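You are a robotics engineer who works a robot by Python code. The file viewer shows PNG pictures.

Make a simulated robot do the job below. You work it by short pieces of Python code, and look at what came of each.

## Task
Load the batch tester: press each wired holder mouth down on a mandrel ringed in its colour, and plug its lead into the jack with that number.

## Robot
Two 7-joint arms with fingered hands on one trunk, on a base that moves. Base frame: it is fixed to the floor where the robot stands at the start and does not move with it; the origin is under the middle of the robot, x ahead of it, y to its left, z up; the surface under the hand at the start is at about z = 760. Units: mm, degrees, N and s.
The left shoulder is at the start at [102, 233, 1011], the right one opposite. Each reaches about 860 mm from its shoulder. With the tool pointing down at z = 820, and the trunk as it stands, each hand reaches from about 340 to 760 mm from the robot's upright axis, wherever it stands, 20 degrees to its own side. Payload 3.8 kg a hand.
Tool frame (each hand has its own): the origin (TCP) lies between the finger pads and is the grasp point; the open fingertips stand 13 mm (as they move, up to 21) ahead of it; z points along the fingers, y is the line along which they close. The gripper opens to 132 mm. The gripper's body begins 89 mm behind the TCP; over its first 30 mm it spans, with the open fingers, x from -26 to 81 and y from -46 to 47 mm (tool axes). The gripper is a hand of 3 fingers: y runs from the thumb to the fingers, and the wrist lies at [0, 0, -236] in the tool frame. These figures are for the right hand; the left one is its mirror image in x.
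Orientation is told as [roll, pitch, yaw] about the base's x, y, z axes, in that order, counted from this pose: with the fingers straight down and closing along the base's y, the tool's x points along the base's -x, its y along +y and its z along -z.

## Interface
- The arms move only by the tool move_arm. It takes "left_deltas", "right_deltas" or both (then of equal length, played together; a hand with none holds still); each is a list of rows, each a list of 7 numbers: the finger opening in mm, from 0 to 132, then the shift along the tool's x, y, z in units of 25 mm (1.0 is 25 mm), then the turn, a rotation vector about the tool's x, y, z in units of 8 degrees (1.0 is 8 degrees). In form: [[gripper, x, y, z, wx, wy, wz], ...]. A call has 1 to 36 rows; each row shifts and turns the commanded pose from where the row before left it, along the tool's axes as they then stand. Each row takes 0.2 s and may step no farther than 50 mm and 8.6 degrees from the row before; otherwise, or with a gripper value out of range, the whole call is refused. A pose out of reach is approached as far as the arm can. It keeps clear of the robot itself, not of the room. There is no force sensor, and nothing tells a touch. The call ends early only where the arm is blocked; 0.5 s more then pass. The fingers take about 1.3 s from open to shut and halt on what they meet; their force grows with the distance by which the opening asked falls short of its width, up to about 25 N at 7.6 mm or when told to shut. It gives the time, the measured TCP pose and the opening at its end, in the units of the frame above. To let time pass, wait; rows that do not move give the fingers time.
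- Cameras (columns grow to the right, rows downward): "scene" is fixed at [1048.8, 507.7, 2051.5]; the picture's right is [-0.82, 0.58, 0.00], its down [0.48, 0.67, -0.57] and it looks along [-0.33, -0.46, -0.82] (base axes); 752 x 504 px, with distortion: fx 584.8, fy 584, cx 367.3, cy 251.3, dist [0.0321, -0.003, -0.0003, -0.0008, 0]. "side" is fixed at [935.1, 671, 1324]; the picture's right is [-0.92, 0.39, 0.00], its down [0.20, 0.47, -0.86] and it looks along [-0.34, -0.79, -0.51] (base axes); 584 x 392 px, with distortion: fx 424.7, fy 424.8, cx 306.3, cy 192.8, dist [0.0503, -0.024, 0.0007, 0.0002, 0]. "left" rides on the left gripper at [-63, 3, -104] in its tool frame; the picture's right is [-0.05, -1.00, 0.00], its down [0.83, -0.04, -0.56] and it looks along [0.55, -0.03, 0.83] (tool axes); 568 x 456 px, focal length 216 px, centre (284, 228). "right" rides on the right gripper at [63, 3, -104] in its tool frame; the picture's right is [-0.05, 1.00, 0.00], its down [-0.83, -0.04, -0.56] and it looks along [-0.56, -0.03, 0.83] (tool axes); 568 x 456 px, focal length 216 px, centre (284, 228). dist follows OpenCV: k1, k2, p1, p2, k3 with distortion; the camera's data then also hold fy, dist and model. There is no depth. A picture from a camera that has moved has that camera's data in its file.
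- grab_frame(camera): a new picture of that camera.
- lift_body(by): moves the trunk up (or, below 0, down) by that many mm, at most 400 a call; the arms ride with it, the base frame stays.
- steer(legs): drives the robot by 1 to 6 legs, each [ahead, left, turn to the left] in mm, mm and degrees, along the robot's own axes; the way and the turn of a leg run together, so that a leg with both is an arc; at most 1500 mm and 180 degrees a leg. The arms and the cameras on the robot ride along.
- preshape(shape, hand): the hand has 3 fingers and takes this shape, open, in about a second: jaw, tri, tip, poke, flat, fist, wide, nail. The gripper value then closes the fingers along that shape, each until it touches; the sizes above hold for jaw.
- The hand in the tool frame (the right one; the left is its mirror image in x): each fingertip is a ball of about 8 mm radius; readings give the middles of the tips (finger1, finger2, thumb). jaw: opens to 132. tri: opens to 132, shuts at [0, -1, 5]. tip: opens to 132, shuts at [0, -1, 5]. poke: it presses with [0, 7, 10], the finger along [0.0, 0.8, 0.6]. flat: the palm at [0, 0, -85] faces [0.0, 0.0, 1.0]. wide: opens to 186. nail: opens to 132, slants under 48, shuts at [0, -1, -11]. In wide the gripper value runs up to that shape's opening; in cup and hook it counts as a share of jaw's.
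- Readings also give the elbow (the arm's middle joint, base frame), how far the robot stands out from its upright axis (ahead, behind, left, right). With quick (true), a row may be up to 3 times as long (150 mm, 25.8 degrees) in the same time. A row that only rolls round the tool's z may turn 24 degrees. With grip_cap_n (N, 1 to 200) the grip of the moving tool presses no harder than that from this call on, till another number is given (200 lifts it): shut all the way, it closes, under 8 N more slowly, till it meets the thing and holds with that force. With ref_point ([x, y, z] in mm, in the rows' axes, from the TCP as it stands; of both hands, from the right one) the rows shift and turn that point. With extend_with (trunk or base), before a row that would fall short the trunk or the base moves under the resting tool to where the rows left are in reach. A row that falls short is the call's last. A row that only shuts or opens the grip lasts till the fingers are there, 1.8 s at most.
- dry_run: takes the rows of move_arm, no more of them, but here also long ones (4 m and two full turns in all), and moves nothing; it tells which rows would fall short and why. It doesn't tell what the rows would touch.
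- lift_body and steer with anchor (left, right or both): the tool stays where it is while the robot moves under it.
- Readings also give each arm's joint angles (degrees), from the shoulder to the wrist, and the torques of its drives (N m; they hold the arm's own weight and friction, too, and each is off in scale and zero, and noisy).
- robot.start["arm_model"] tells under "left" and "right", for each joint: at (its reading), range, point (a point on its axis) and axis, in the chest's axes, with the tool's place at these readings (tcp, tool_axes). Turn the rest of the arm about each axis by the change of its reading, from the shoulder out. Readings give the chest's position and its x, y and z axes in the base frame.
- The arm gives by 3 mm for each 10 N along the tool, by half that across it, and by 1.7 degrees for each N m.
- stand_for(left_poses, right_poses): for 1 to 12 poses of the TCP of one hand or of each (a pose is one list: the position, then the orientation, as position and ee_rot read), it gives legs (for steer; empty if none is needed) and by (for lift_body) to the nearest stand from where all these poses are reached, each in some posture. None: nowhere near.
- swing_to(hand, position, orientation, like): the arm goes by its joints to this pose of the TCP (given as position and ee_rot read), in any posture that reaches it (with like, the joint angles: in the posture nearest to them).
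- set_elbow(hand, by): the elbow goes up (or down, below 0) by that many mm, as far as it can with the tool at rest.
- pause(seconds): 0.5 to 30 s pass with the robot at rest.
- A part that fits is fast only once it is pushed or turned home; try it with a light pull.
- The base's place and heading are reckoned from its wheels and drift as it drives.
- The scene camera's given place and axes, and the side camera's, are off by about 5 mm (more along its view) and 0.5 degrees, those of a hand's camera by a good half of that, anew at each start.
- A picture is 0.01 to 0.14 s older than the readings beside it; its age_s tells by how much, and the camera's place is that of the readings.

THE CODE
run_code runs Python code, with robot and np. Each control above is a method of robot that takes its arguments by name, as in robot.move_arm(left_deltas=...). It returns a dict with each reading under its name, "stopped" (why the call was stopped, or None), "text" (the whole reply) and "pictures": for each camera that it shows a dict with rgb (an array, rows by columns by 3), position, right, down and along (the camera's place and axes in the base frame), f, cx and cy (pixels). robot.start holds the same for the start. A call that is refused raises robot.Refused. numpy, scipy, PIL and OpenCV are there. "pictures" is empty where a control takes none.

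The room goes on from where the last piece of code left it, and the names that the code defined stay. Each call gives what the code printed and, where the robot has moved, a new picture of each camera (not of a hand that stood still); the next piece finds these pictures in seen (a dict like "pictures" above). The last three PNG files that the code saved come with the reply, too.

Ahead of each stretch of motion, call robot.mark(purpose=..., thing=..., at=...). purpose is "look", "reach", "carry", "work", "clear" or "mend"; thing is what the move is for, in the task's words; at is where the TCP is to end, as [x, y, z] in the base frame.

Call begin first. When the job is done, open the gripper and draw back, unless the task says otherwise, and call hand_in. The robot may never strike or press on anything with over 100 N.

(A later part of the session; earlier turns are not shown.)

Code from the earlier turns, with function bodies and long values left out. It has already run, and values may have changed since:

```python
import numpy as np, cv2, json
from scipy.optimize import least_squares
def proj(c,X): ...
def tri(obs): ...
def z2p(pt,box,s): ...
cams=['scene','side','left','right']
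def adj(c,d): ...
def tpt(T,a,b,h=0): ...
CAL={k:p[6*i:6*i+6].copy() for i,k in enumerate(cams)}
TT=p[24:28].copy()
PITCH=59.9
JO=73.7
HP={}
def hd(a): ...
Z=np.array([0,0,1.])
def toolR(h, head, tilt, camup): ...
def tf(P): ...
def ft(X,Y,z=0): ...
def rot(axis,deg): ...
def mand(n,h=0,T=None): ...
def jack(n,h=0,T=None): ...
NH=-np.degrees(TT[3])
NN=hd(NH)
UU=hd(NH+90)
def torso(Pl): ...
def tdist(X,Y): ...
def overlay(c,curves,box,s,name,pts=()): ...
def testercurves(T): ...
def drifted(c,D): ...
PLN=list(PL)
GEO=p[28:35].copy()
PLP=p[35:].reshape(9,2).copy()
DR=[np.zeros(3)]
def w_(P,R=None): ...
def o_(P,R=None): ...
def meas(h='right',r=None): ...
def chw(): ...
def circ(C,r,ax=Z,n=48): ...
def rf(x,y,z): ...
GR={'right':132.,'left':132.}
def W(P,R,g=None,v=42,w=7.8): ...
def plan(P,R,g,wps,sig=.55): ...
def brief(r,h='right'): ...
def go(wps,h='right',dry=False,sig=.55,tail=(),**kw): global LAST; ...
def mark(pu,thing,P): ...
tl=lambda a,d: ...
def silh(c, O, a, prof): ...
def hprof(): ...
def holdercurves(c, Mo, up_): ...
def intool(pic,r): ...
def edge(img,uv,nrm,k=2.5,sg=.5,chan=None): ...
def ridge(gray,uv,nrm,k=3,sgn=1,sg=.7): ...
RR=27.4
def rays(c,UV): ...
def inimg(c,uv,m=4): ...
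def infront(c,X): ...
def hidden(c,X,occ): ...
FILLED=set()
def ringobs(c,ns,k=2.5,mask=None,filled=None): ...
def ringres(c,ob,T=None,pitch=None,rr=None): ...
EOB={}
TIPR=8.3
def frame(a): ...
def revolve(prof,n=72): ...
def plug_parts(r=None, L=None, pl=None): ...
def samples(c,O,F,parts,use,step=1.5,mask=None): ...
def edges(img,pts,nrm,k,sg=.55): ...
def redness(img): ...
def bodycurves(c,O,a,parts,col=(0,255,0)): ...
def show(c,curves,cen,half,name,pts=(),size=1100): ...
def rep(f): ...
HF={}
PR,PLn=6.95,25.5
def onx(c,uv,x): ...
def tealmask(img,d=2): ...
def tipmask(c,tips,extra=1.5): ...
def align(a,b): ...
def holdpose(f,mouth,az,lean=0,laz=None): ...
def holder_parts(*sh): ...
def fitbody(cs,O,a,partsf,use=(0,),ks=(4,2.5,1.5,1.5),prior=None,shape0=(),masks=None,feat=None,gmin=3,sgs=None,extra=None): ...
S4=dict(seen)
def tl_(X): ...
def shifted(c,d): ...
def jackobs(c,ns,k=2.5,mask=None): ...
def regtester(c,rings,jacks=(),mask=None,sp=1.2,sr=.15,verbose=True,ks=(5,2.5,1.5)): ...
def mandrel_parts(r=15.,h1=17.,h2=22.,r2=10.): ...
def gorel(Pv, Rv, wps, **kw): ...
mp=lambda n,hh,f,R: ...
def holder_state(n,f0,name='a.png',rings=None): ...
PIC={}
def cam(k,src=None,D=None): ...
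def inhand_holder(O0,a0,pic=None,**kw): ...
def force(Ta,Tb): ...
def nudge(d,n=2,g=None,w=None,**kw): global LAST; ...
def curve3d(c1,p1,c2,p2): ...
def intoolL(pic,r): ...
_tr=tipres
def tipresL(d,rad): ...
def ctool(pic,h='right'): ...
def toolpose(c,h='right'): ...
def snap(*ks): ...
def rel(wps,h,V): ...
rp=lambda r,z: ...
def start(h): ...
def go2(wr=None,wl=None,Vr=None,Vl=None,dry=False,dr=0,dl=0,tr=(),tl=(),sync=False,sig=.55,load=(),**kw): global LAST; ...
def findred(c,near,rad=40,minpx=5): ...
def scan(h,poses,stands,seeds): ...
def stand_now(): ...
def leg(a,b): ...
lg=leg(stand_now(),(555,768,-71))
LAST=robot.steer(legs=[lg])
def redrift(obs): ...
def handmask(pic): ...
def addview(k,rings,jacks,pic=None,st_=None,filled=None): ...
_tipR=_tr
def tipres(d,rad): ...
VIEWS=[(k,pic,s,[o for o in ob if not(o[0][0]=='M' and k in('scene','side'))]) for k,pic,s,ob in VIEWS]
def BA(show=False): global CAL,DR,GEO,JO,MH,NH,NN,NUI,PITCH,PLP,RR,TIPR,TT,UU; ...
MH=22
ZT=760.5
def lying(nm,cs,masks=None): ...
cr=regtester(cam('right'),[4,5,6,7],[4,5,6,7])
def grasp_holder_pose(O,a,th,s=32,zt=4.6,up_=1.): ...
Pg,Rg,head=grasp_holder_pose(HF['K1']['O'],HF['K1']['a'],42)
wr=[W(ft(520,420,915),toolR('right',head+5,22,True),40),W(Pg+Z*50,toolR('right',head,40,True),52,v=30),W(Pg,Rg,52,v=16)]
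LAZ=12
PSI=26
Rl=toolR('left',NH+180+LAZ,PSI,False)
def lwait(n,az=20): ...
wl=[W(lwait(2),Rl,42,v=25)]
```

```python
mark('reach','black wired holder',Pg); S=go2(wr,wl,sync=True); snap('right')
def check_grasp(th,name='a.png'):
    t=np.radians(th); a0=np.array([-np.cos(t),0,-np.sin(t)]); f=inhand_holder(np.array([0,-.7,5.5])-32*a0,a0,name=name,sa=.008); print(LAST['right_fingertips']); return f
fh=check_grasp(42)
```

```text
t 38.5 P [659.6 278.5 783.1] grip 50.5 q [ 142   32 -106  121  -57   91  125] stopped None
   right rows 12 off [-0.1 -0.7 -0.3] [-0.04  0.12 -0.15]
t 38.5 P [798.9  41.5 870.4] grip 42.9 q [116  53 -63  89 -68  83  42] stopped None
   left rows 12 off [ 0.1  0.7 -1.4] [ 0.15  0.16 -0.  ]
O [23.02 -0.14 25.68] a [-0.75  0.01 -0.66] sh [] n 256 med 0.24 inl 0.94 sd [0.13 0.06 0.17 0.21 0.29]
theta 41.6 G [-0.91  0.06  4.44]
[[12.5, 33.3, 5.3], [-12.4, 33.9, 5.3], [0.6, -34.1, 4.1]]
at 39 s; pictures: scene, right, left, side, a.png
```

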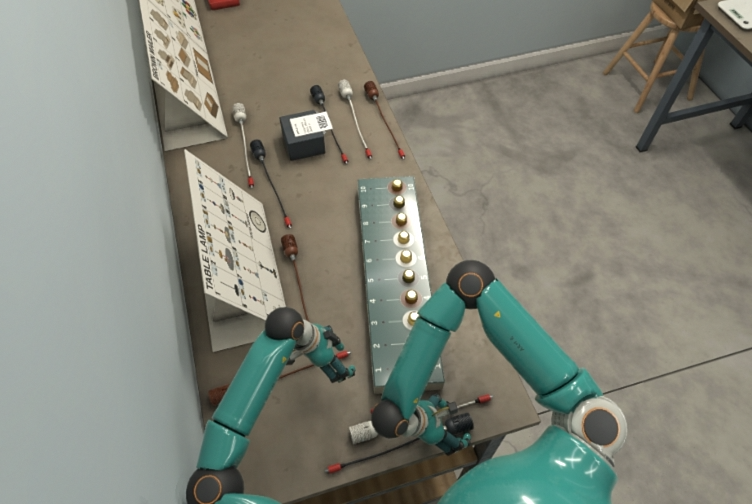

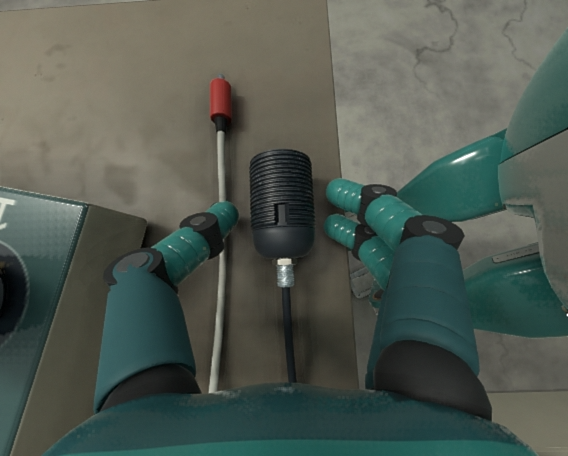

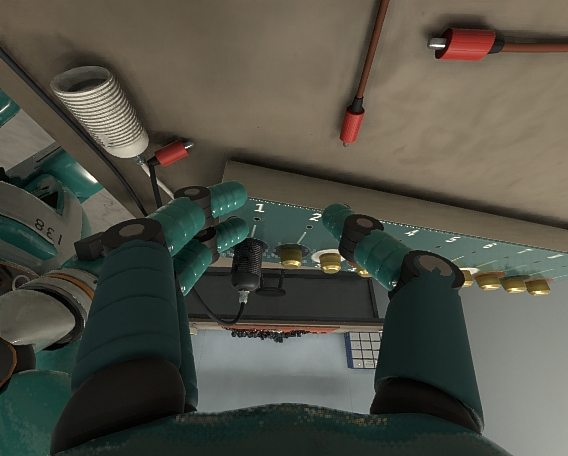

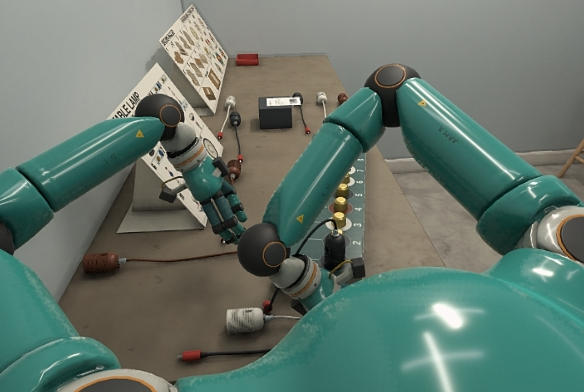

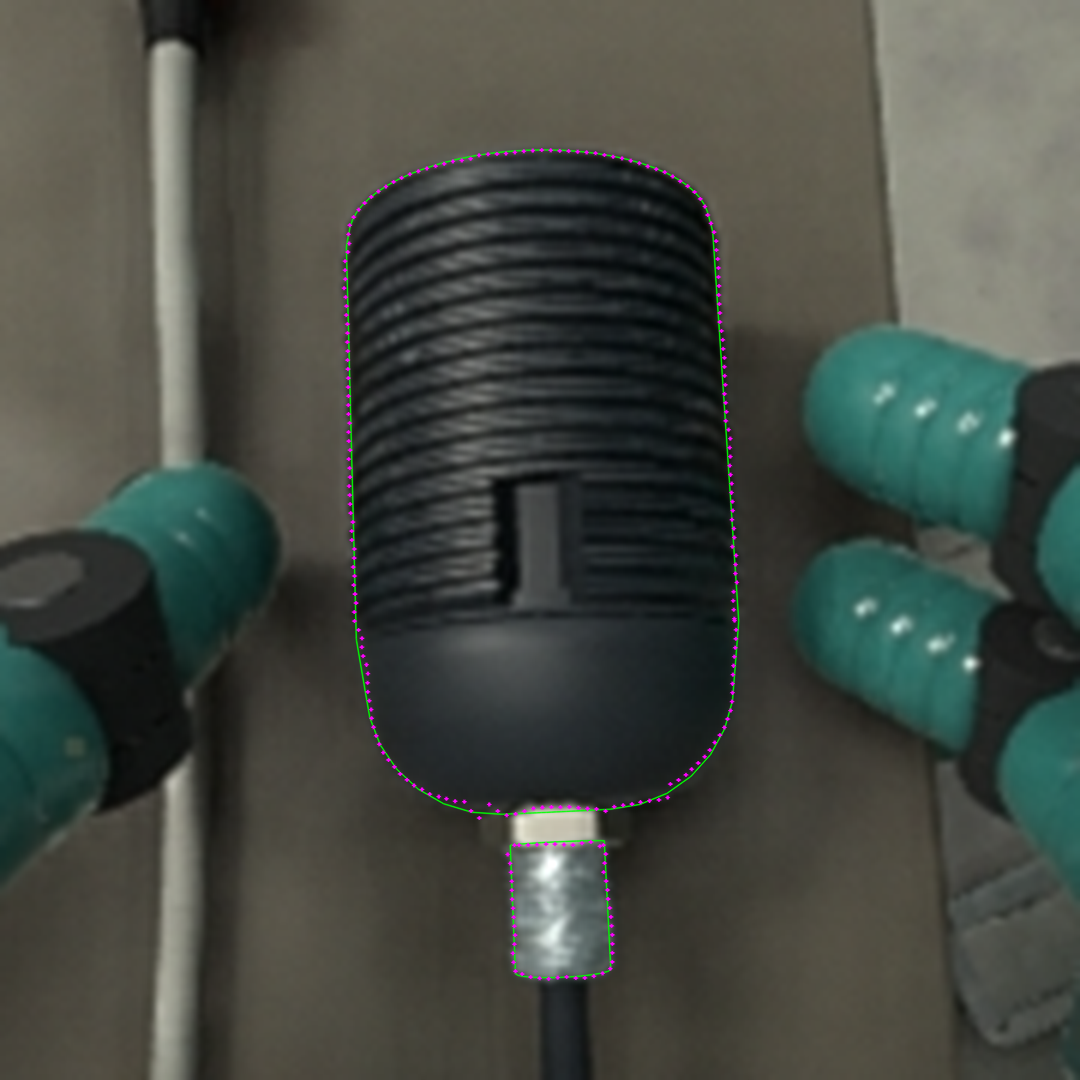

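```python
def grip(h,g,**kw):
    global LAST
    LAST=robot.move_arm(**{h+'_deltas':[[float(g),0,0,0,0,0,0]]},**kw); GR[h]=g; brief(LAST,h); print('  ',LAST[h+'_fingertips'])
def fexp(th):
    t=np.radians(th); a=np.array([-np.cos(t),0,-np.sin(t)]); return dict(O=np.array([-.5,.7,5.5])-32*a,a=a)
fe=fexp(43); P,R=meas(); AZ=NH+35
wr=[W(P+Z*28,R,v=20),W(*holdpose(fe,ft(535,455,885),NH+0,72,NH+10),v=36),W(*holdpose(fe,ft(575,400,955),AZ-8,42,NH+8),v=36),W(*holdpose(fe,mand(2,140)+UU*35,AZ,20,NH),v=30),W(*holdpose(fe,mand(2,105),AZ),v=20,w=5)]
GR['right']=20; S=go2(wr,dry=True); GR['right']=52
for a,b_,_ in S['right']: print(np.round(tf(a+b_@fe['O'])),np.round(b_@fe['a'],2),'cam',np.round(tf(a+b_@np.array([85,0,-104]))),'wrist',np.round(tf(a-236*b_[:,2])))
```

```text
19 rows ['every row is in reach']
[509. 466. 783.] [ 0.95 -0.3   0.02] cam [551. 465. 923.] wrist [703. 465. 964.]
[510. 465. 800.] [ 0.95 -0.31  0.03] cam [551. 465. 940.] wrist [702. 465. 982.]
[515. 463. 825.] [ 0.94 -0.32  0.09] cam [547. 468. 967.] wrist [ 695.  467. 1019.]
[525. 459. 854.] [ 0.92 -0.33  0.2 ] cam [541. 473. 998.] wrist [ 683.  472. 1065.]
[534. 454. 880.] [ 0.89 -0.33  0.3 ] cam [ 535.  473. 1024.] wrist [ 669.  472. 1107.]
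[542. 445. 897.] [ 0.86 -0.31  0.4 ] cam [ 528.  457. 1041.] wrist [ 653.  457. 1136.]
[549. 434. 910.] [ 0.83 -0.29  0.48] cam [ 520.  436. 1052.] wrist [ 635.  433. 1159.]
[556. 424. 922.] [ 0.78 -0.27  0.57] cam [ 514.  414. 1061.] wrist [ 617.  408. 1179.]
[564. 414. 935.] [ 0.72 -0.26  0.64] cam [ 509.  392. 1068.] wrist [ 600.  381. 1195.]
[571. 403. 948.] [ 0.65 -0.26  0.72] cam [ 504.  369. 1072.] wrist [ 583.  353. 1207.]
[574. 383. 953.] [ 0.57 -0.24  0.78] cam [ 496.  341. 1068.] wrist [ 561.  322. 1210.]
[574. 356. 952.] [ 0.49 -0.22  0.85] cam [ 485.  308. 1056.] wrist [ 534.  287. 1204.]
[574. 328. 951.] [ 0.39 -0.19  0.9 ] cam [ 475.  275. 1043.] wrist [ 508.  251. 1195.]
[573. 304. 948.] [ 0.3  -0.17  0.94] cam [ 466.  248. 1029.] wrist [ 484.  223. 1183.]
[572. 292. 940.] [ 0.22 -0.13  0.97] cam [ 459.  236. 1012.] wrist [ 462.  213. 1167.]
[570. 284. 932.] [ 0.15 -0.09  0.98] cam [451. 229. 995.] wrist [ 442.  208. 1151.]
[568. 275. 924.] [ 0.08 -0.05  1.  ] cam [444. 222. 978.] wrist [ 422.  204. 1133.]
[566. 269. 917.] [ 0.02 -0.01  1.  ] cam [439. 216. 964.] wrist [ 407.  201. 1117.]
[566. 266. 915.] [ 0. -0.  1.] cam [438. 214. 959.] wrist [ 402.  199. 1111.]
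at 39 s; pictures: scene, side
```

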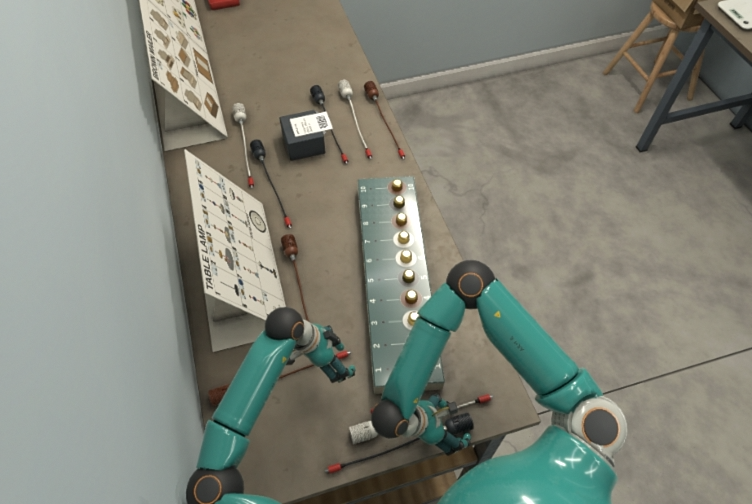

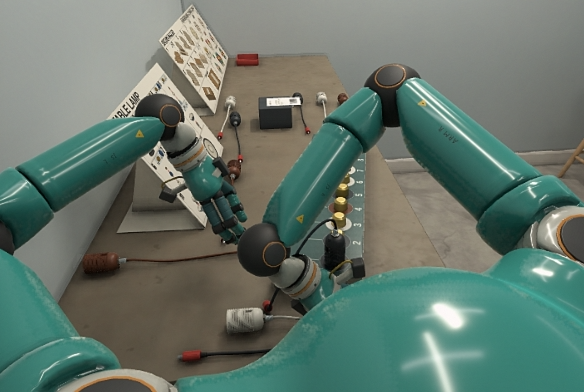

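```python
wr[2]=W(*holdpose(fe,ft(578,415,965),AZ-8,42,NH+8),v=36); wr[3]=W(*holdpose(fe,mand(2,148)+UU*40,AZ,20,NH),v=30)
grip('right',20)
mark('carry','black wired holder to mandrel 2',wr[-1]['P']); S=go2(wr)
```

```text
t 39.8 P [659.4 278.3 783.5] grip 29.9 q [ 142   32 -106  121  -57   91  125] stopped None
   [[12.6, 23.8, 5.4], [-11.7, 24.7, 5.1], [-0.6, -21.9, 3.5]]
t 44.1 P [615.7  80.9 950.9] grip 29.9 q [114  95 -68 108 -37  66  33] stopped None
   right rows 19 off [ 0.  -1.   0.7] [ 0.22 -0.18  0.16]
at 44 s; pictures: scene, right, side
```

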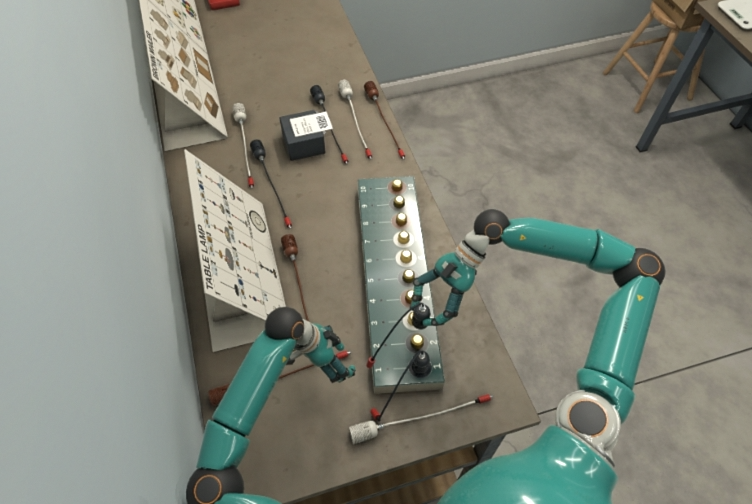

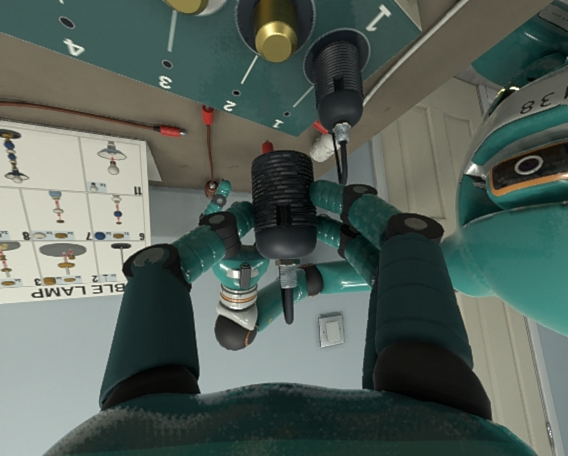

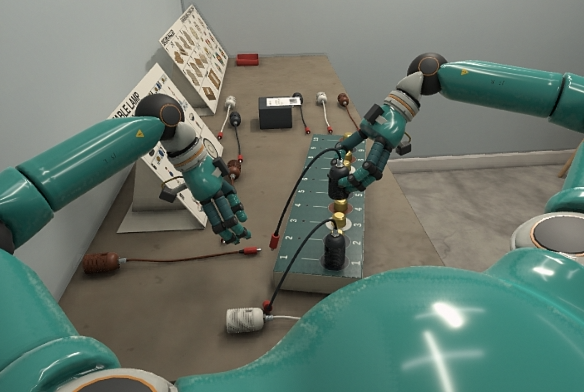

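```python
snap()
def tl_(X,n=1): d=np.array(X)-mand(n); return np.array([d@NN,d@UU,d[2]])
def dirl(a): return np.array([a@NN,a@UU,a[2]])
near=mand(2,45)+hd(NH+22)*122; B={}
for k in PIC: B[k]=findred(cam(k),near,70); print(k,B[k])
cl=regtester(cam('left'),[2,3,4,5],[1,2,3,4,5],mask=handmask(PIC['left'])); cr=regtester(cam('right'),[1,2,3],[1,2,3,4],mask=handmask(PIC['right']))
X,res=tri([(cam('scene'),B['scene'][0][1]),(cam('side'),B['side'][0][1])]); print(tl_(X,2),res)
show(cl,[(X,(0,255,0))],X,90,'a.png'); show(cam('side'),[],X,40,'b.png',size=800); show(cam('scene'),[],X,40,'c.png',size=800)
```

```text
right [(np.float64(26.5), array([270.4, 137.7]), np.int32(212)), (np.float64(68.3), array([319.2, 127.8]), np.int32(50))]
scene [(np.float64(11.0), array([376.8, 363.9]), np.int32(17)), (np.float64(27.7), array([341.9, 354.8]), np.int32(44)), (np.float64(57.5), array([374.2, 412.9]), np.int32(46))]
side [(np.float64(16.2), array([283., 245.]), np.int32(51)), (np.float64(30.4), array([249.8, 250. ]), np.int32(57))]
left [(np.float64(14.8), array([267.1, 226.5]), np.int32(350))]
reg: shift [ 0.87  0.04 -1.73] rot [-0.06 -0.02 -0.07] n 42 [1, 2] med 0.21 jack res [-0.09 -0.44  0.06 -0.38]
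reg: shift [ 0.78  0.04 -0.43] rot [ 0.02 -0.02 -0.03] n 45 [1, 2, 3, 4] med 0.075 jack res [ 0.11 -0.11  0.02 -0.04 -0.07 -0.02 -0.02 -0.04]
[96.36 56.5  23.27] [array([ 0.6, -0.3]), array([-0.8,  0.2])]
at 46 s; pictures: a.png, b.png, c.png
```

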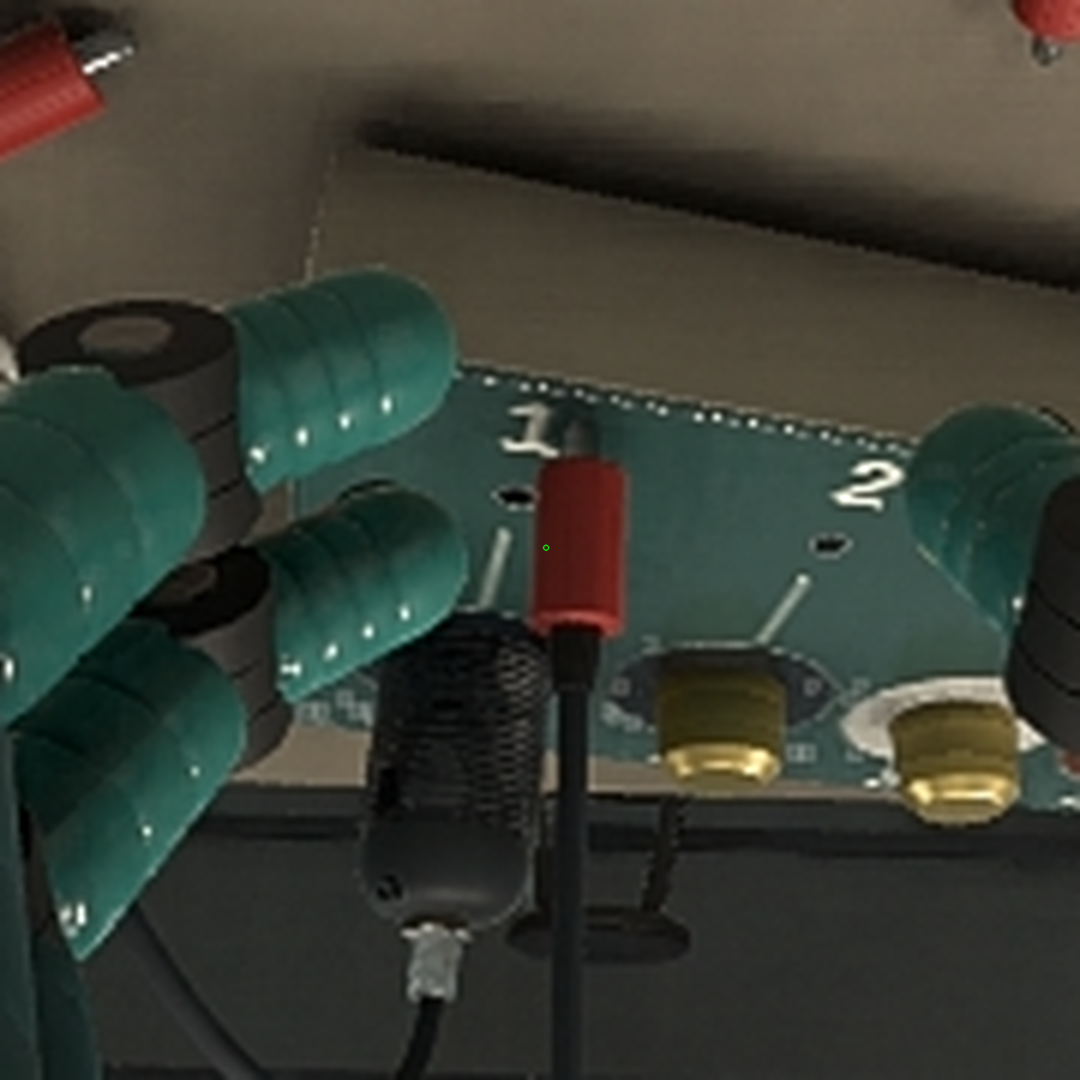

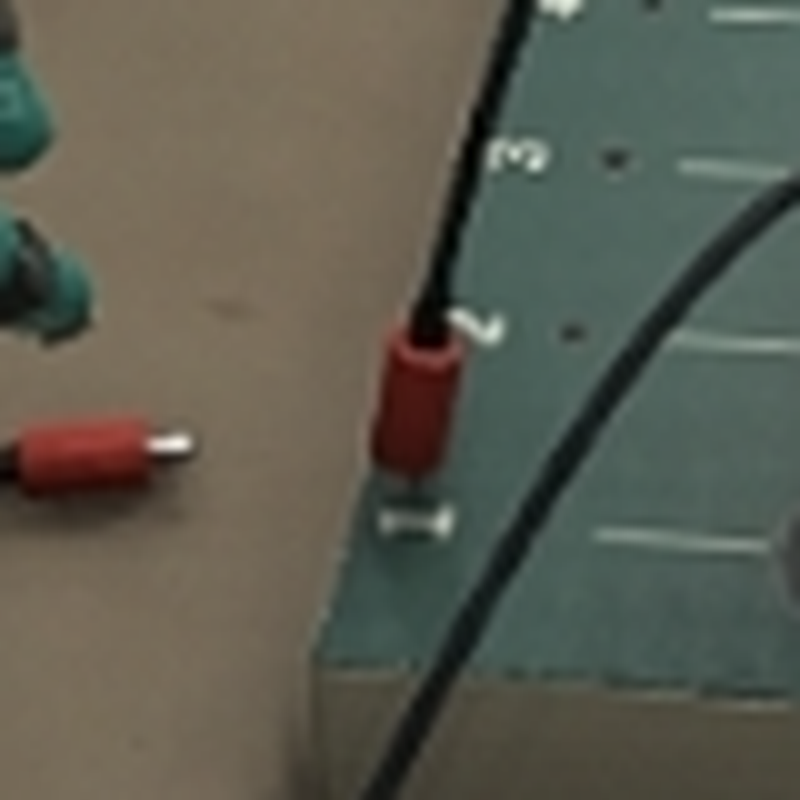

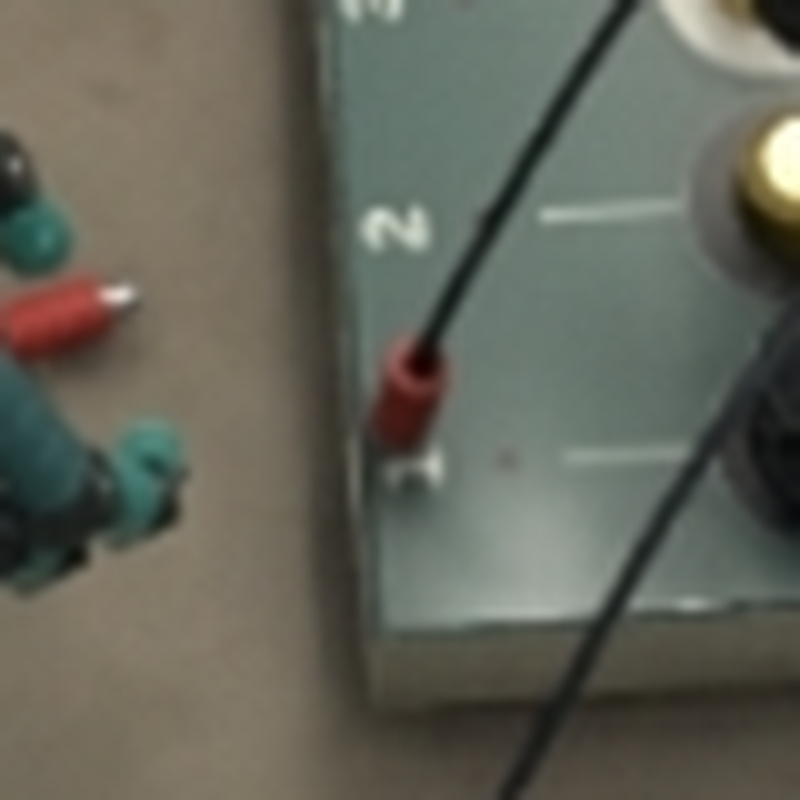

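```python
def plugfit(cs,O0,a0,**kw):
    f=fitbody(cs,O0,a0,plug_parts,feat=redness,gmin=5,**{**dict(ks=(6,3,2,1.2)),**kw}); return f
for i in range(2):
    snap(); print({k:[(b_[1].tolist()) for b_ in findred(cam(k),X,30)[:1]] for k in PIC})
cl=regtester(cam('left'),[2,3,4,5],[1,2,3,4,5]); cr=regtester(cam('right'),[1,2,3],[1,2,3,4],mask=handmask(PIC['right']))
X,res=tri([(c_,findred(c_,X,30)[0][1]) for c_ in (cl,cam('side'),cam('scene'))]); print(tl_(X,2),res)
fp=plugfit([cl,cr,cam('side'),cam('scene')],X-Z*12.7,Z,shape0=(PR,PLn)); rep(fp); print(tl_(fp['O'],2),dirl(fp['a']))
for c_,nm,hh in ((cl,'a.png',50),(cr,'b.png',50),(cam('side'),'c.png',30)): show(c_,bodycurves(c_,fp['O'],fp['a'],plug_parts(*fp['sh'])),X,hh,nm,size=800)
```

```text
{'right': [[270.4, 137.6]], 'scene': [[376.9, 363.8]], 'side': [[283.0, 245.0]], 'left': [[267.1, 226.2]]}
{'right': [[270.4, 137.5]], 'scene': [[376.8, 363.9]], 'side': [[283.2, 245.2]], 'left': [[267.0, 226.3]]}
reg: shift [ 1.25  0.09 -1.61] rot [-0.05 -0.06 -0.09] n 43 [1, 2] med 0.21 jack res [-0.03 -0.37  0.03 -0.37]
reg: shift [ 0.76  0.04 -0.43] rot [ 0.02 -0.02 -0.03] n 55 [1, 2, 3, 4] med 0.07 jack res [ 0.11 -0.12  0.02 -0.04 -0.14 -0.02 -0.   -0.04]
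[96.28 53.31 20.66] [array([-1.9, -1.3]), array([-0.6,  0.1]), array([ 0.5, -1.1])]
O [730.51  77.8  819.86] a [-0.17  0.04  0.98] sh [ 6.92 25.13] n 102 med 0.12 inl 1.0 sd [0.34 0.15 0.28 0.91 1.28 0.07 0.43]
[97.72 51.82 10.03] [-0.16 -0.06  0.98]
at 46 s; pictures: a.png, b.png, c.png
```

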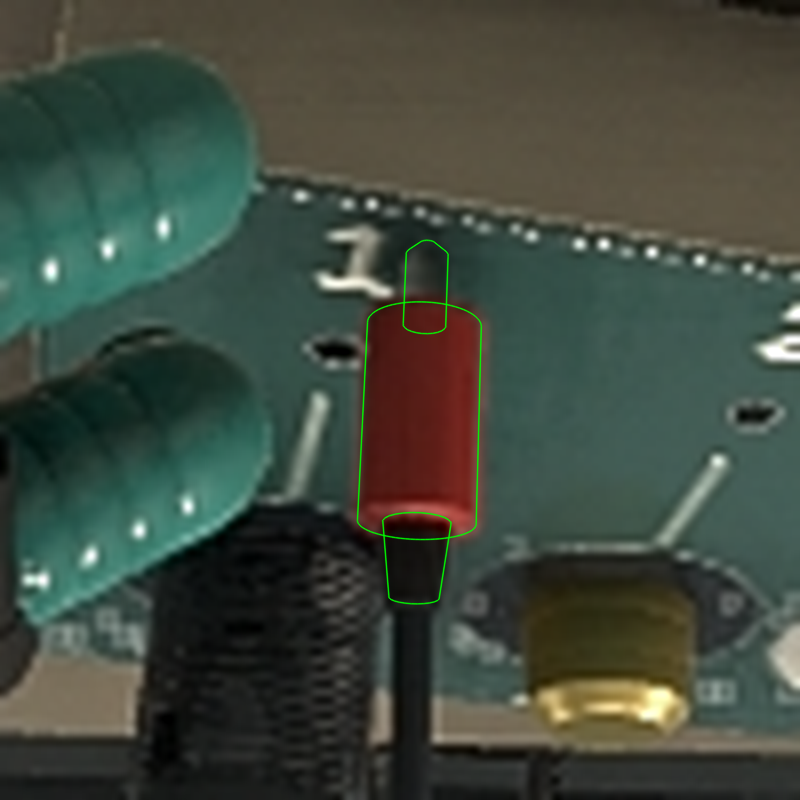

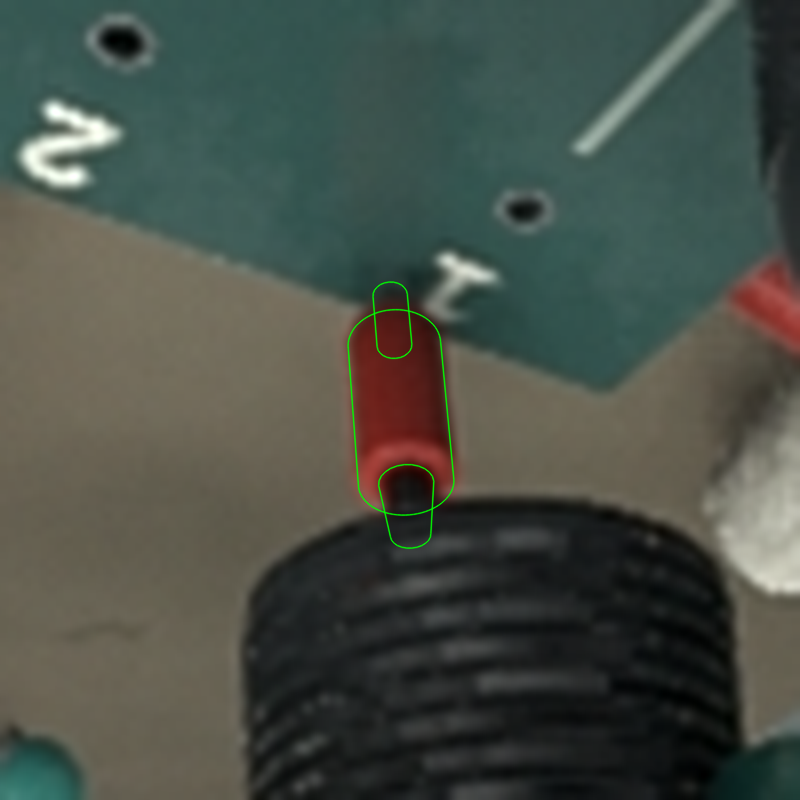

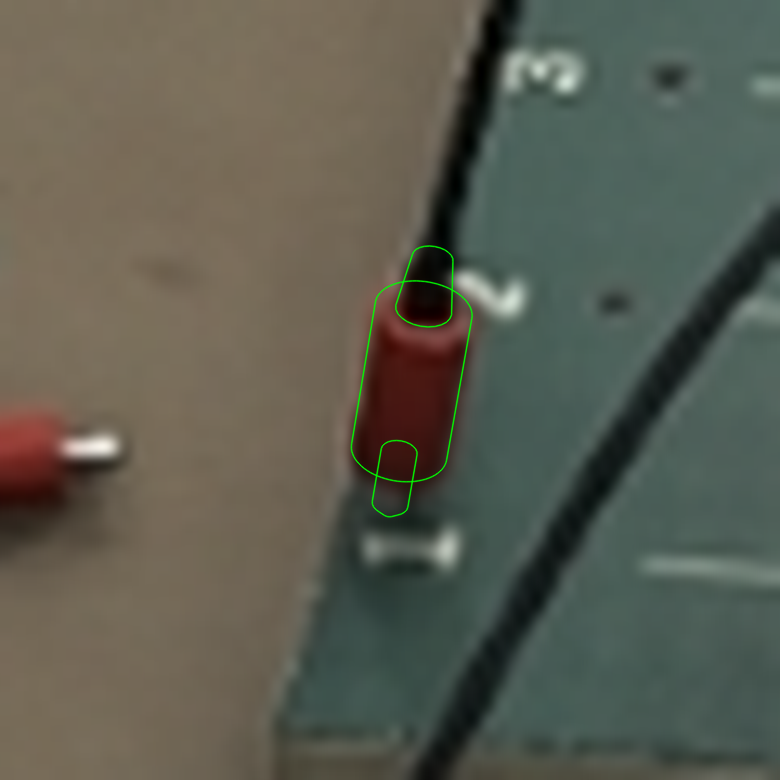

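```python
PR,PLn,PINL=6.93,25.2,10.3; PINR=2.4; PSI=24; SG=17.
def plug_grasp_pose(O,a,laz=None,psi=None):
    R=toolR('left',NH+180+(LAZ if laz is None else laz),PSI if psi is None else psi,False); R=align(Z,a)@R
    return O+a*SG-R@np.array([0,1.0,4.]),R
Pg,Rg=plug_grasp_pose(fp['O'],fp['a']); Vl=toolpose(cl,'left')
wl=[W(Pg+hd(NH+LAZ)*22+Z*8,Rg,34,v=24,w=5),W(Pg,Rg,32,v=11)]
S=go2(wl=wl,Vl=Vl,dry=True)
mark('reach','plug of holder 2',Pg); S=go2(wl=wl,Vl=Vl)
snap()
def inhand_plug(O0,a0,name='a.png',sa=.1,sp=4,extra=(),V=None,ks=(6,3,2,1.2)):
    ct=ctool(PIC['left'],'left'); a0=np.array(a0)/np.linalg.norm(a0); cs=[ct]
    for c_ in extra:  # other cameras, moved into the left tool frame
        o=dict(c_); o['position']=V[1].T@(c_['position']-V[0])
        for k in ('right','down','along'): o[k]=V[1].T@c_[k]
        cs.append(o)
    masks=[cv2.erode(handmask(c_).astype(np.uint8),np.ones((4,4),np.uint8))>0 for c_ in cs]
    f=plugfit(cs,O0,a0,masks=masks,ks=ks,prior=lambda O,a:list((a-a0)/sa)+list((O+SG*a-O0-SG*a0)/sp)); rep(f)
    print('psi',np.degrees(np.arctan2(f['a'][0],-f['a'][2])).round(1),'roll',np.degrees(np.arcsin(f['a'][1])).round(1),'G',f['O']+SG*f['a'])
    show(ct,bodycurves(ct,f['O'],f['a'],plug_parts()),f['O']+f['a']*10,60,name,pts=f['E'][0],size=960); return f
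cl=regtester(cam('left'),[1,2,3,4],[1,2,3,4]); Vl=toolpose(cl,'left')
fq=inhand_plug(Vl[1].T@(fp['O']-Vl[0]),Vl[1].T@fp['a'],extra=[cam('right')],V=Vl); print(LAST['left_fingertips'])
```

```text
7 rows ['every row is in reach']
t 47.4 P [729.6  76.4 837.8] grip 31.2 q [123  41 -71  91 -77  84  57] stopped None
   left rows 7 off [-0.2 -0.7 -1.7] [-0.09 -0.43  0.1 ]
reg: shift [ 1.09  0.15 -0.81] rot [-0.02  0.02 -0.03] n 60 [1, 2, 3, 4] med 0.095 jack res [ 0.02 -0.35  3.93 -5.45 -0.19 -0.13 -0.04 -0.05]
O [-6.01  0.75 18.54] a [ 0.42  0.   -0.91] sh [] n 103 med 0.23 inl 1.0 sd [0.26 0.08 0.28 0.97 0.91]
psi 25.1 roll 0.2 G [1.19 0.82 3.14]
[[-11.7, 23.6, 5.2], [12.0, 24.5, 4.6], [0.3, -25.8, 4.4]]
at 47 s; pictures: scene, left, side, a.png
```

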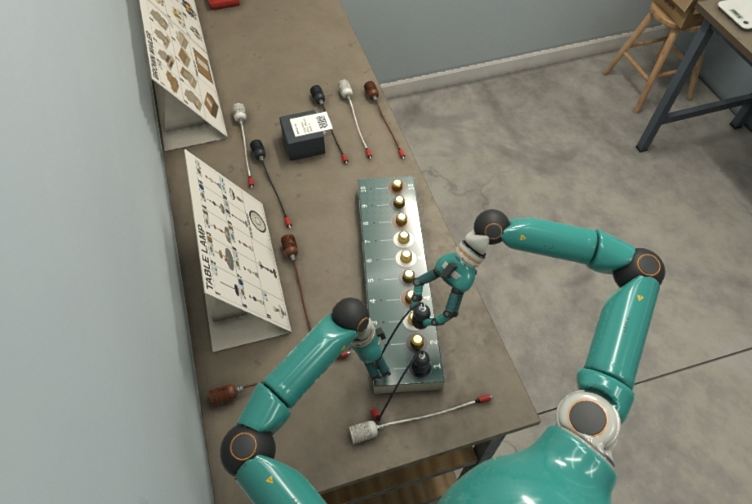

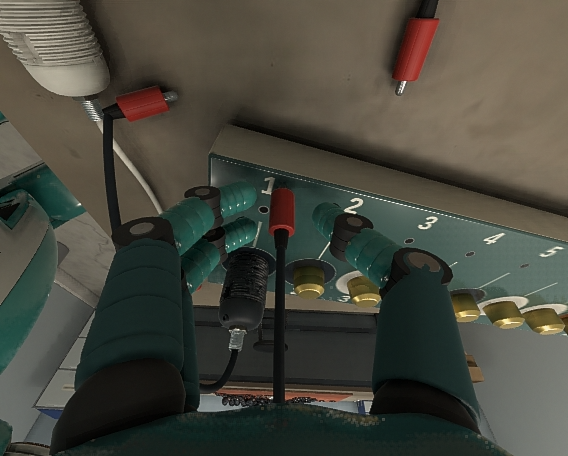

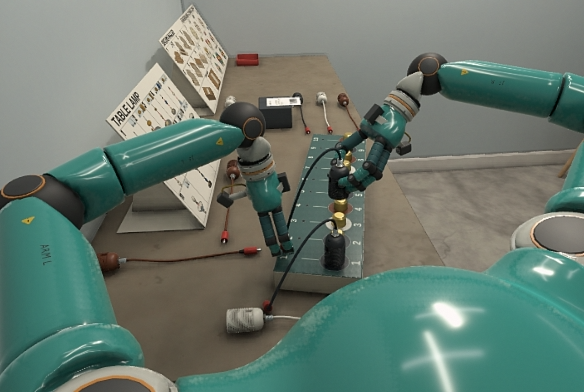

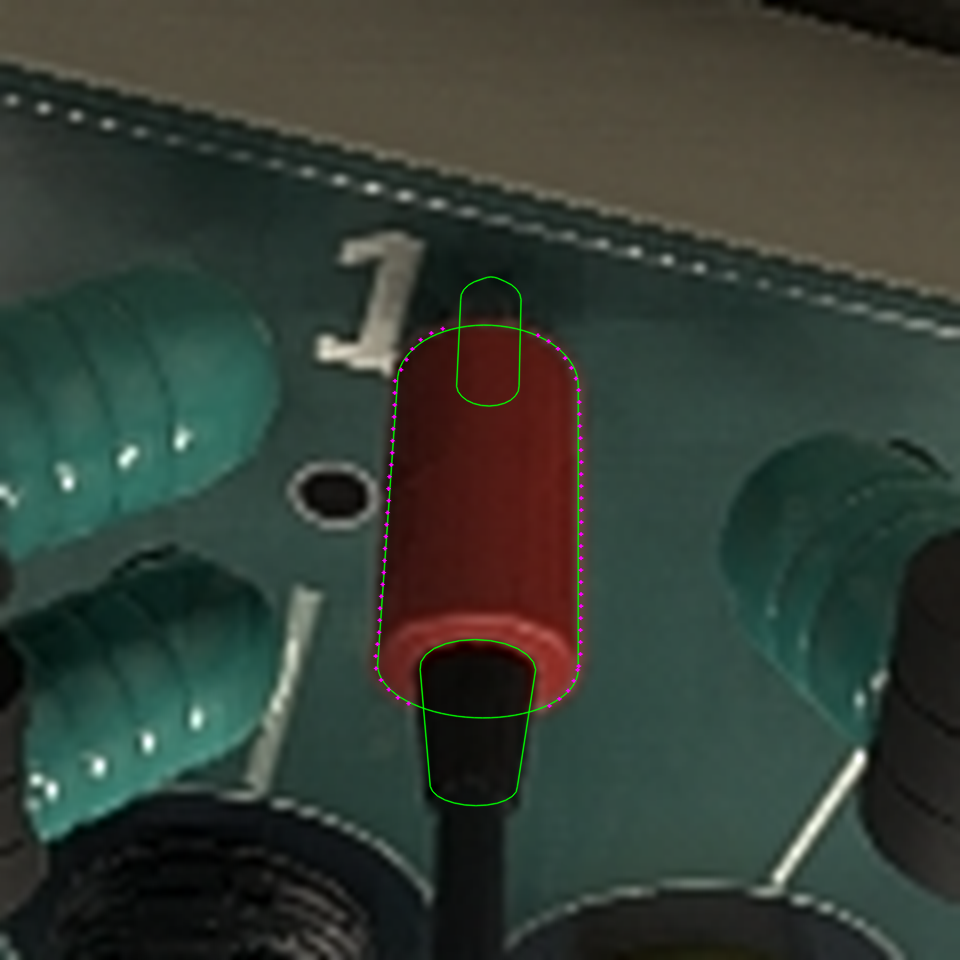

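```python
LAST=robot.move_arm(left_deltas=[[18,1.0/25,0,-.8/25,0,0,0],[0,0,0,0,0,0,0]]); GR['left']=0; brief(LAST,'left'); print(LAST['left_fingertips'])
snap(); cl=regtester(cam('left'),[1,2,3,4],[1,3,4]); Vl=toolpose(cl,'left'); cr=regtester(cam('right'),[1,2,3],[1,2,3,4],mask=handmask(PIC['right'])); Vr=toolpose(cr)
fq=inhand_plug(fq['O']+np.array([-1,0,.8]),fq['a'],extra=[cr],V=Vl); print(tl_(Vl[0]+Vl[1]@fq['O'],2),dirl(Vl[1]@fq['a']))
fh=inhand_holder(fe['O'],fe['a'],name='b.png')
show(cr,bodycurves(cr,Vl[0]+Vl[1]@fq['O'],Vl[1]@fq['a'],plug_parts()),Vl[0],50,'c.png',size=800)
```

```text
t 48.9 P [728.8  77.4 840.6] grip 5.7 q [123  41 -71  91 -76  84  57] stopped None
[[-12.2, 9.7, 4.8], [11.5, 11.4, 5.2], [-0.2, -9.3, 4.4]]
reg: shift [ 1.02 -0.89 -1.48] rot [-0.04 -0.13 -0.03] n 54 [3, 4] med 0.11 jack res [-0.31 -0.16 -0.19 -0.26]
reg: shift [ 0.77  0.12 -0.39] rot [ 0.02 -0.   -0.03] n 36 [1, 2, 3, 4] med 0.08 jack res [ 0.09 -0.11  0.06 -0.   -0.16  0.01 -0.02 -0.04]
O [-3.87  1.3  21.02] a [ 0.31  0.12 -0.94] sh [] n 28 med 0.2 inl 0.93 sd [0.42 0.16 0.44 1.66 1.66]
psi 18.3 roll 7.1 G [1.44 3.41 5.  ]
[94.55 51.98 10.09] [-0.1   0.09  0.99]
O [22.55  0.59 25.23] a [-0.75  0.01 -0.66] sh [] n 254 med 0.29 inl 0.81 sd [0.18 0.05 0.24 0.32 0.43]
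theta 41.3 G [-1.48  0.95  4.11]
at 49 s; pictures: scene, left, side, a.png, b.png, c.png
```

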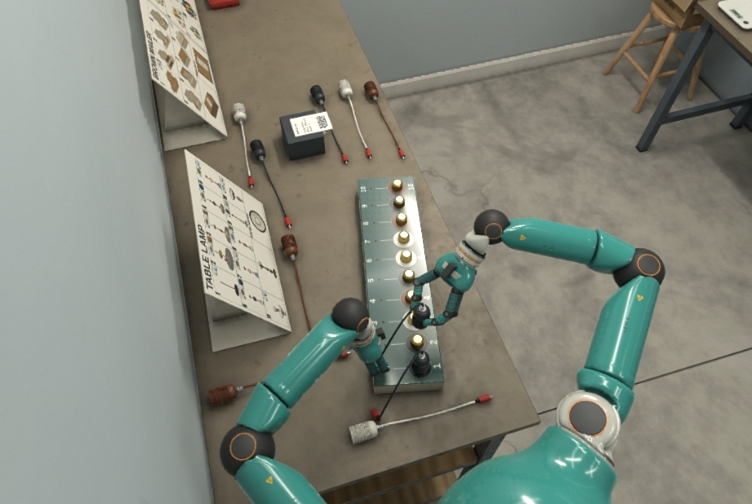

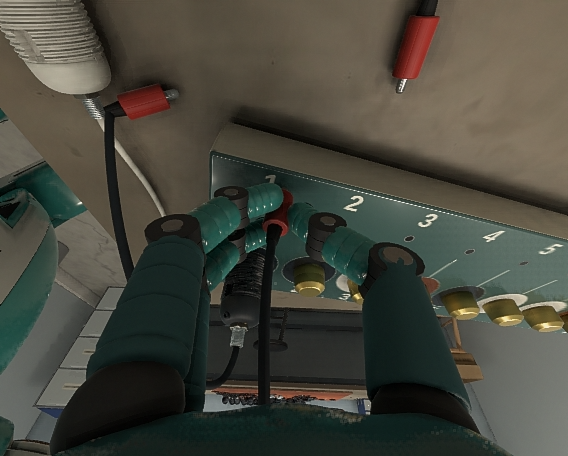

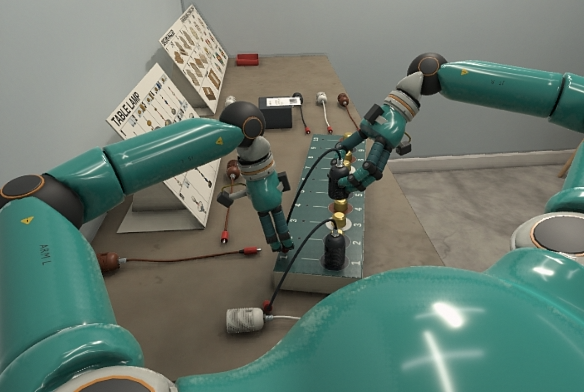

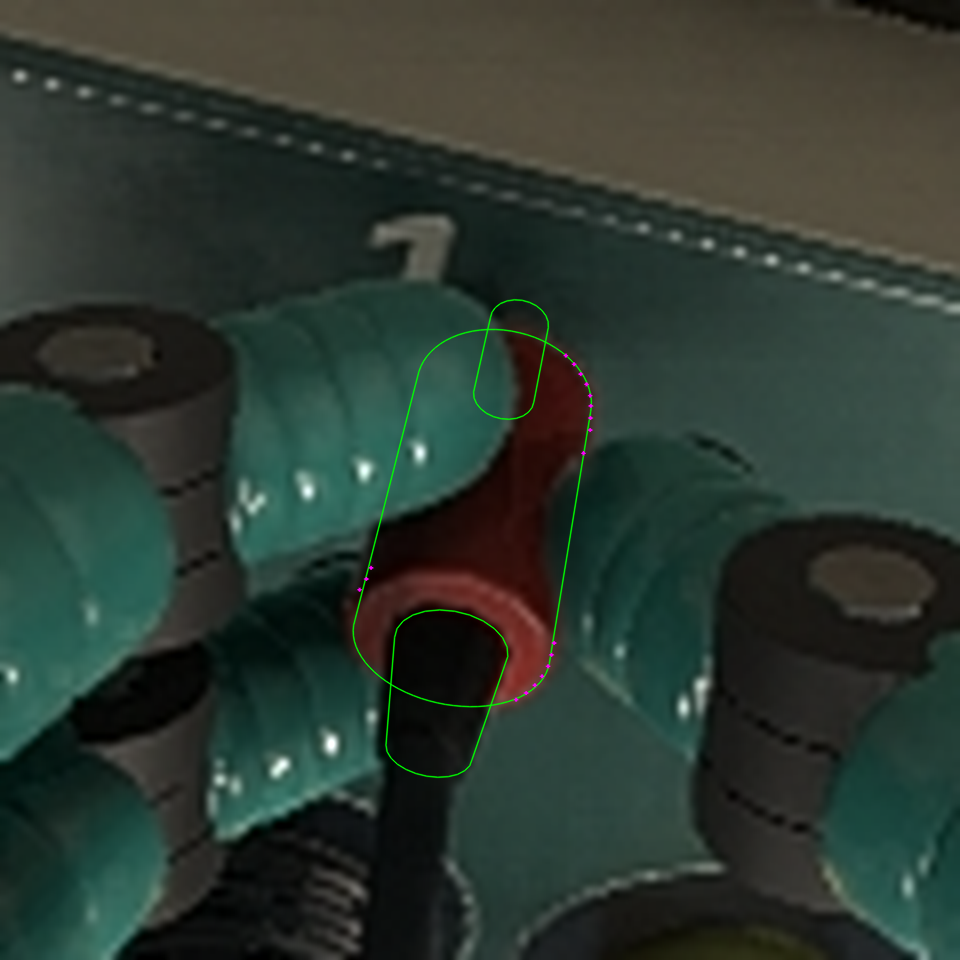

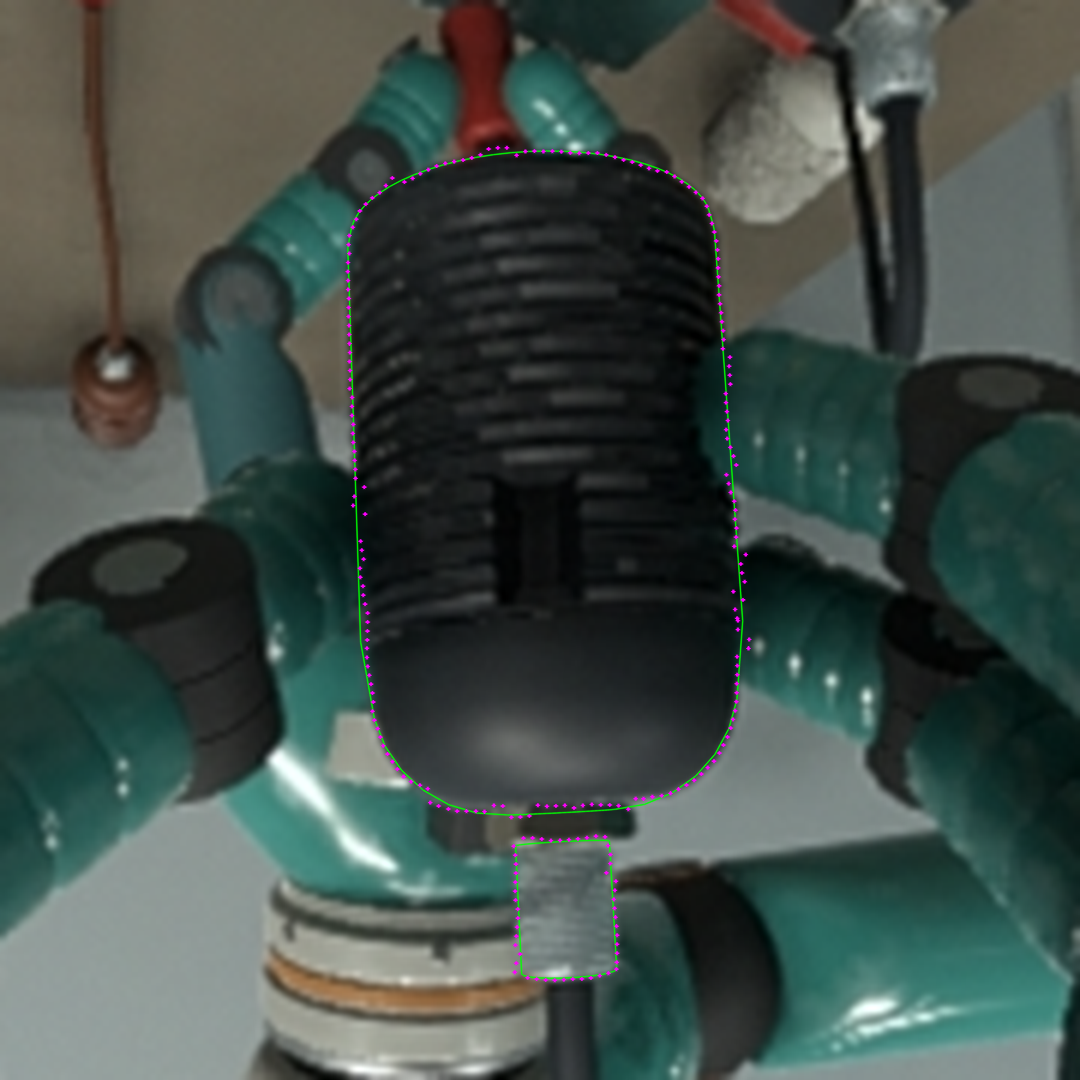

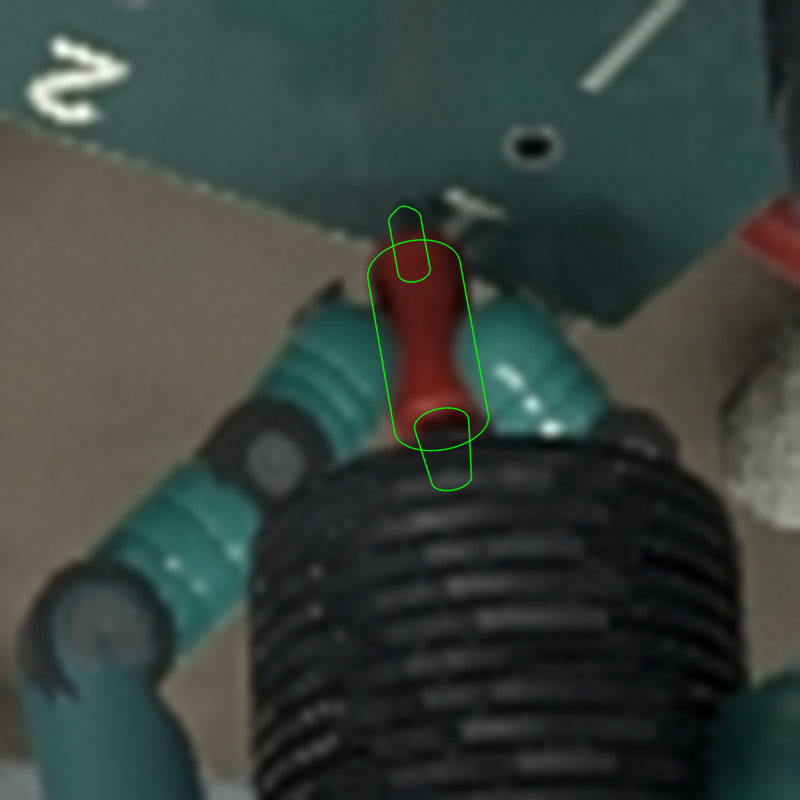

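```python
def plugpose(f,tip,Rnow):
    R=align(Rnow@f['a'],Z)@Rnow; return tip-R@(f['O']-PINL*f['a']),R
def holderpose(f,mouth,Rnow):
    R=align(Rnow@f['a'],Z)@Rnow; return mouth-R@f['O'],R
Pj,Rj=plugpose(fq,jack(2,5),Vl[1])
wl=[W(Vl[0]+Z*9-UU*6,Vl[1],v=10),W(Pj+Z*5,Rj,v=18,w=4),W(Pj,Rj,v=6)]
Ph,Rh=holderpose(fh,mand(2,31),Vr[1]); wr=[W(Ph+Z*10,Rh,v=22),W(Ph,Rh,v=10)]
S=go2(wr,wl,Vr,Vl,dry=True,sync=True)
mark('carry','black holder to mandrel 2 and its plug to jack 2',Ph); S=go2(wr,wl,Vr,Vl,sync=True)
snap(); cl=regtester(cam('left'),[1,2,3,4],[1,3,4]); Vl=toolpose(cl,'left'); cr=regtester(cam('right'),[1,2,3],[3,4]); Vr=toolpose(cr)
O,a=Vl[0]+Vl[1]@fq['O'],Vl[1]@fq['a']; print(tl_(O-PINL*a,2),dirl(a))
for c_,nm,hh in ((cl,'a.png',50),(cr,'b.png',40),(cam('side'),'c.png',30)): show(c_,bodycurves(c_,O,a,plug_parts())+[(circ(jack(2),3),(0,255,255))],O,hh,nm,size=900)
```

```text
7 rows ['every row is in reach']
t 50.9 P [617.7  79.8 873.4] grip 30.5 q [104  94 -71 111 -38  57  25] stopped None
   right rows 7 off [ 1.8 -1.1 -1.3] [ 0.08  0.11 -0.28]
t 50.9 P [685.8  40.6 846.8] grip 6.1 q [124  29 -70  68 -71  89  46] stopped None
   left rows 7 off [0.4 0.1 1.5] [-0.2   0.21  0.02]
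reg: shift [ 0.99 -0.63 -1.34] rot [-0.07 -0.14  0.02] n 56 [3, 4] med 0.18 jack res [-0.19 -0.09 -0.1  -0.26]
reg: shift [ 1.39  0.23 -0.09] rot [ 0.07 -0.1  -0.07] n 59 [3, 4] med 0.06 jack res [ 0.17 -0.05  0.03 -0.07]
[74.   -0.33  5.87] [0.   0.01 1.  ]
at 53 s; pictures: scene, right, left, side, a.png, b.png, c.png
```

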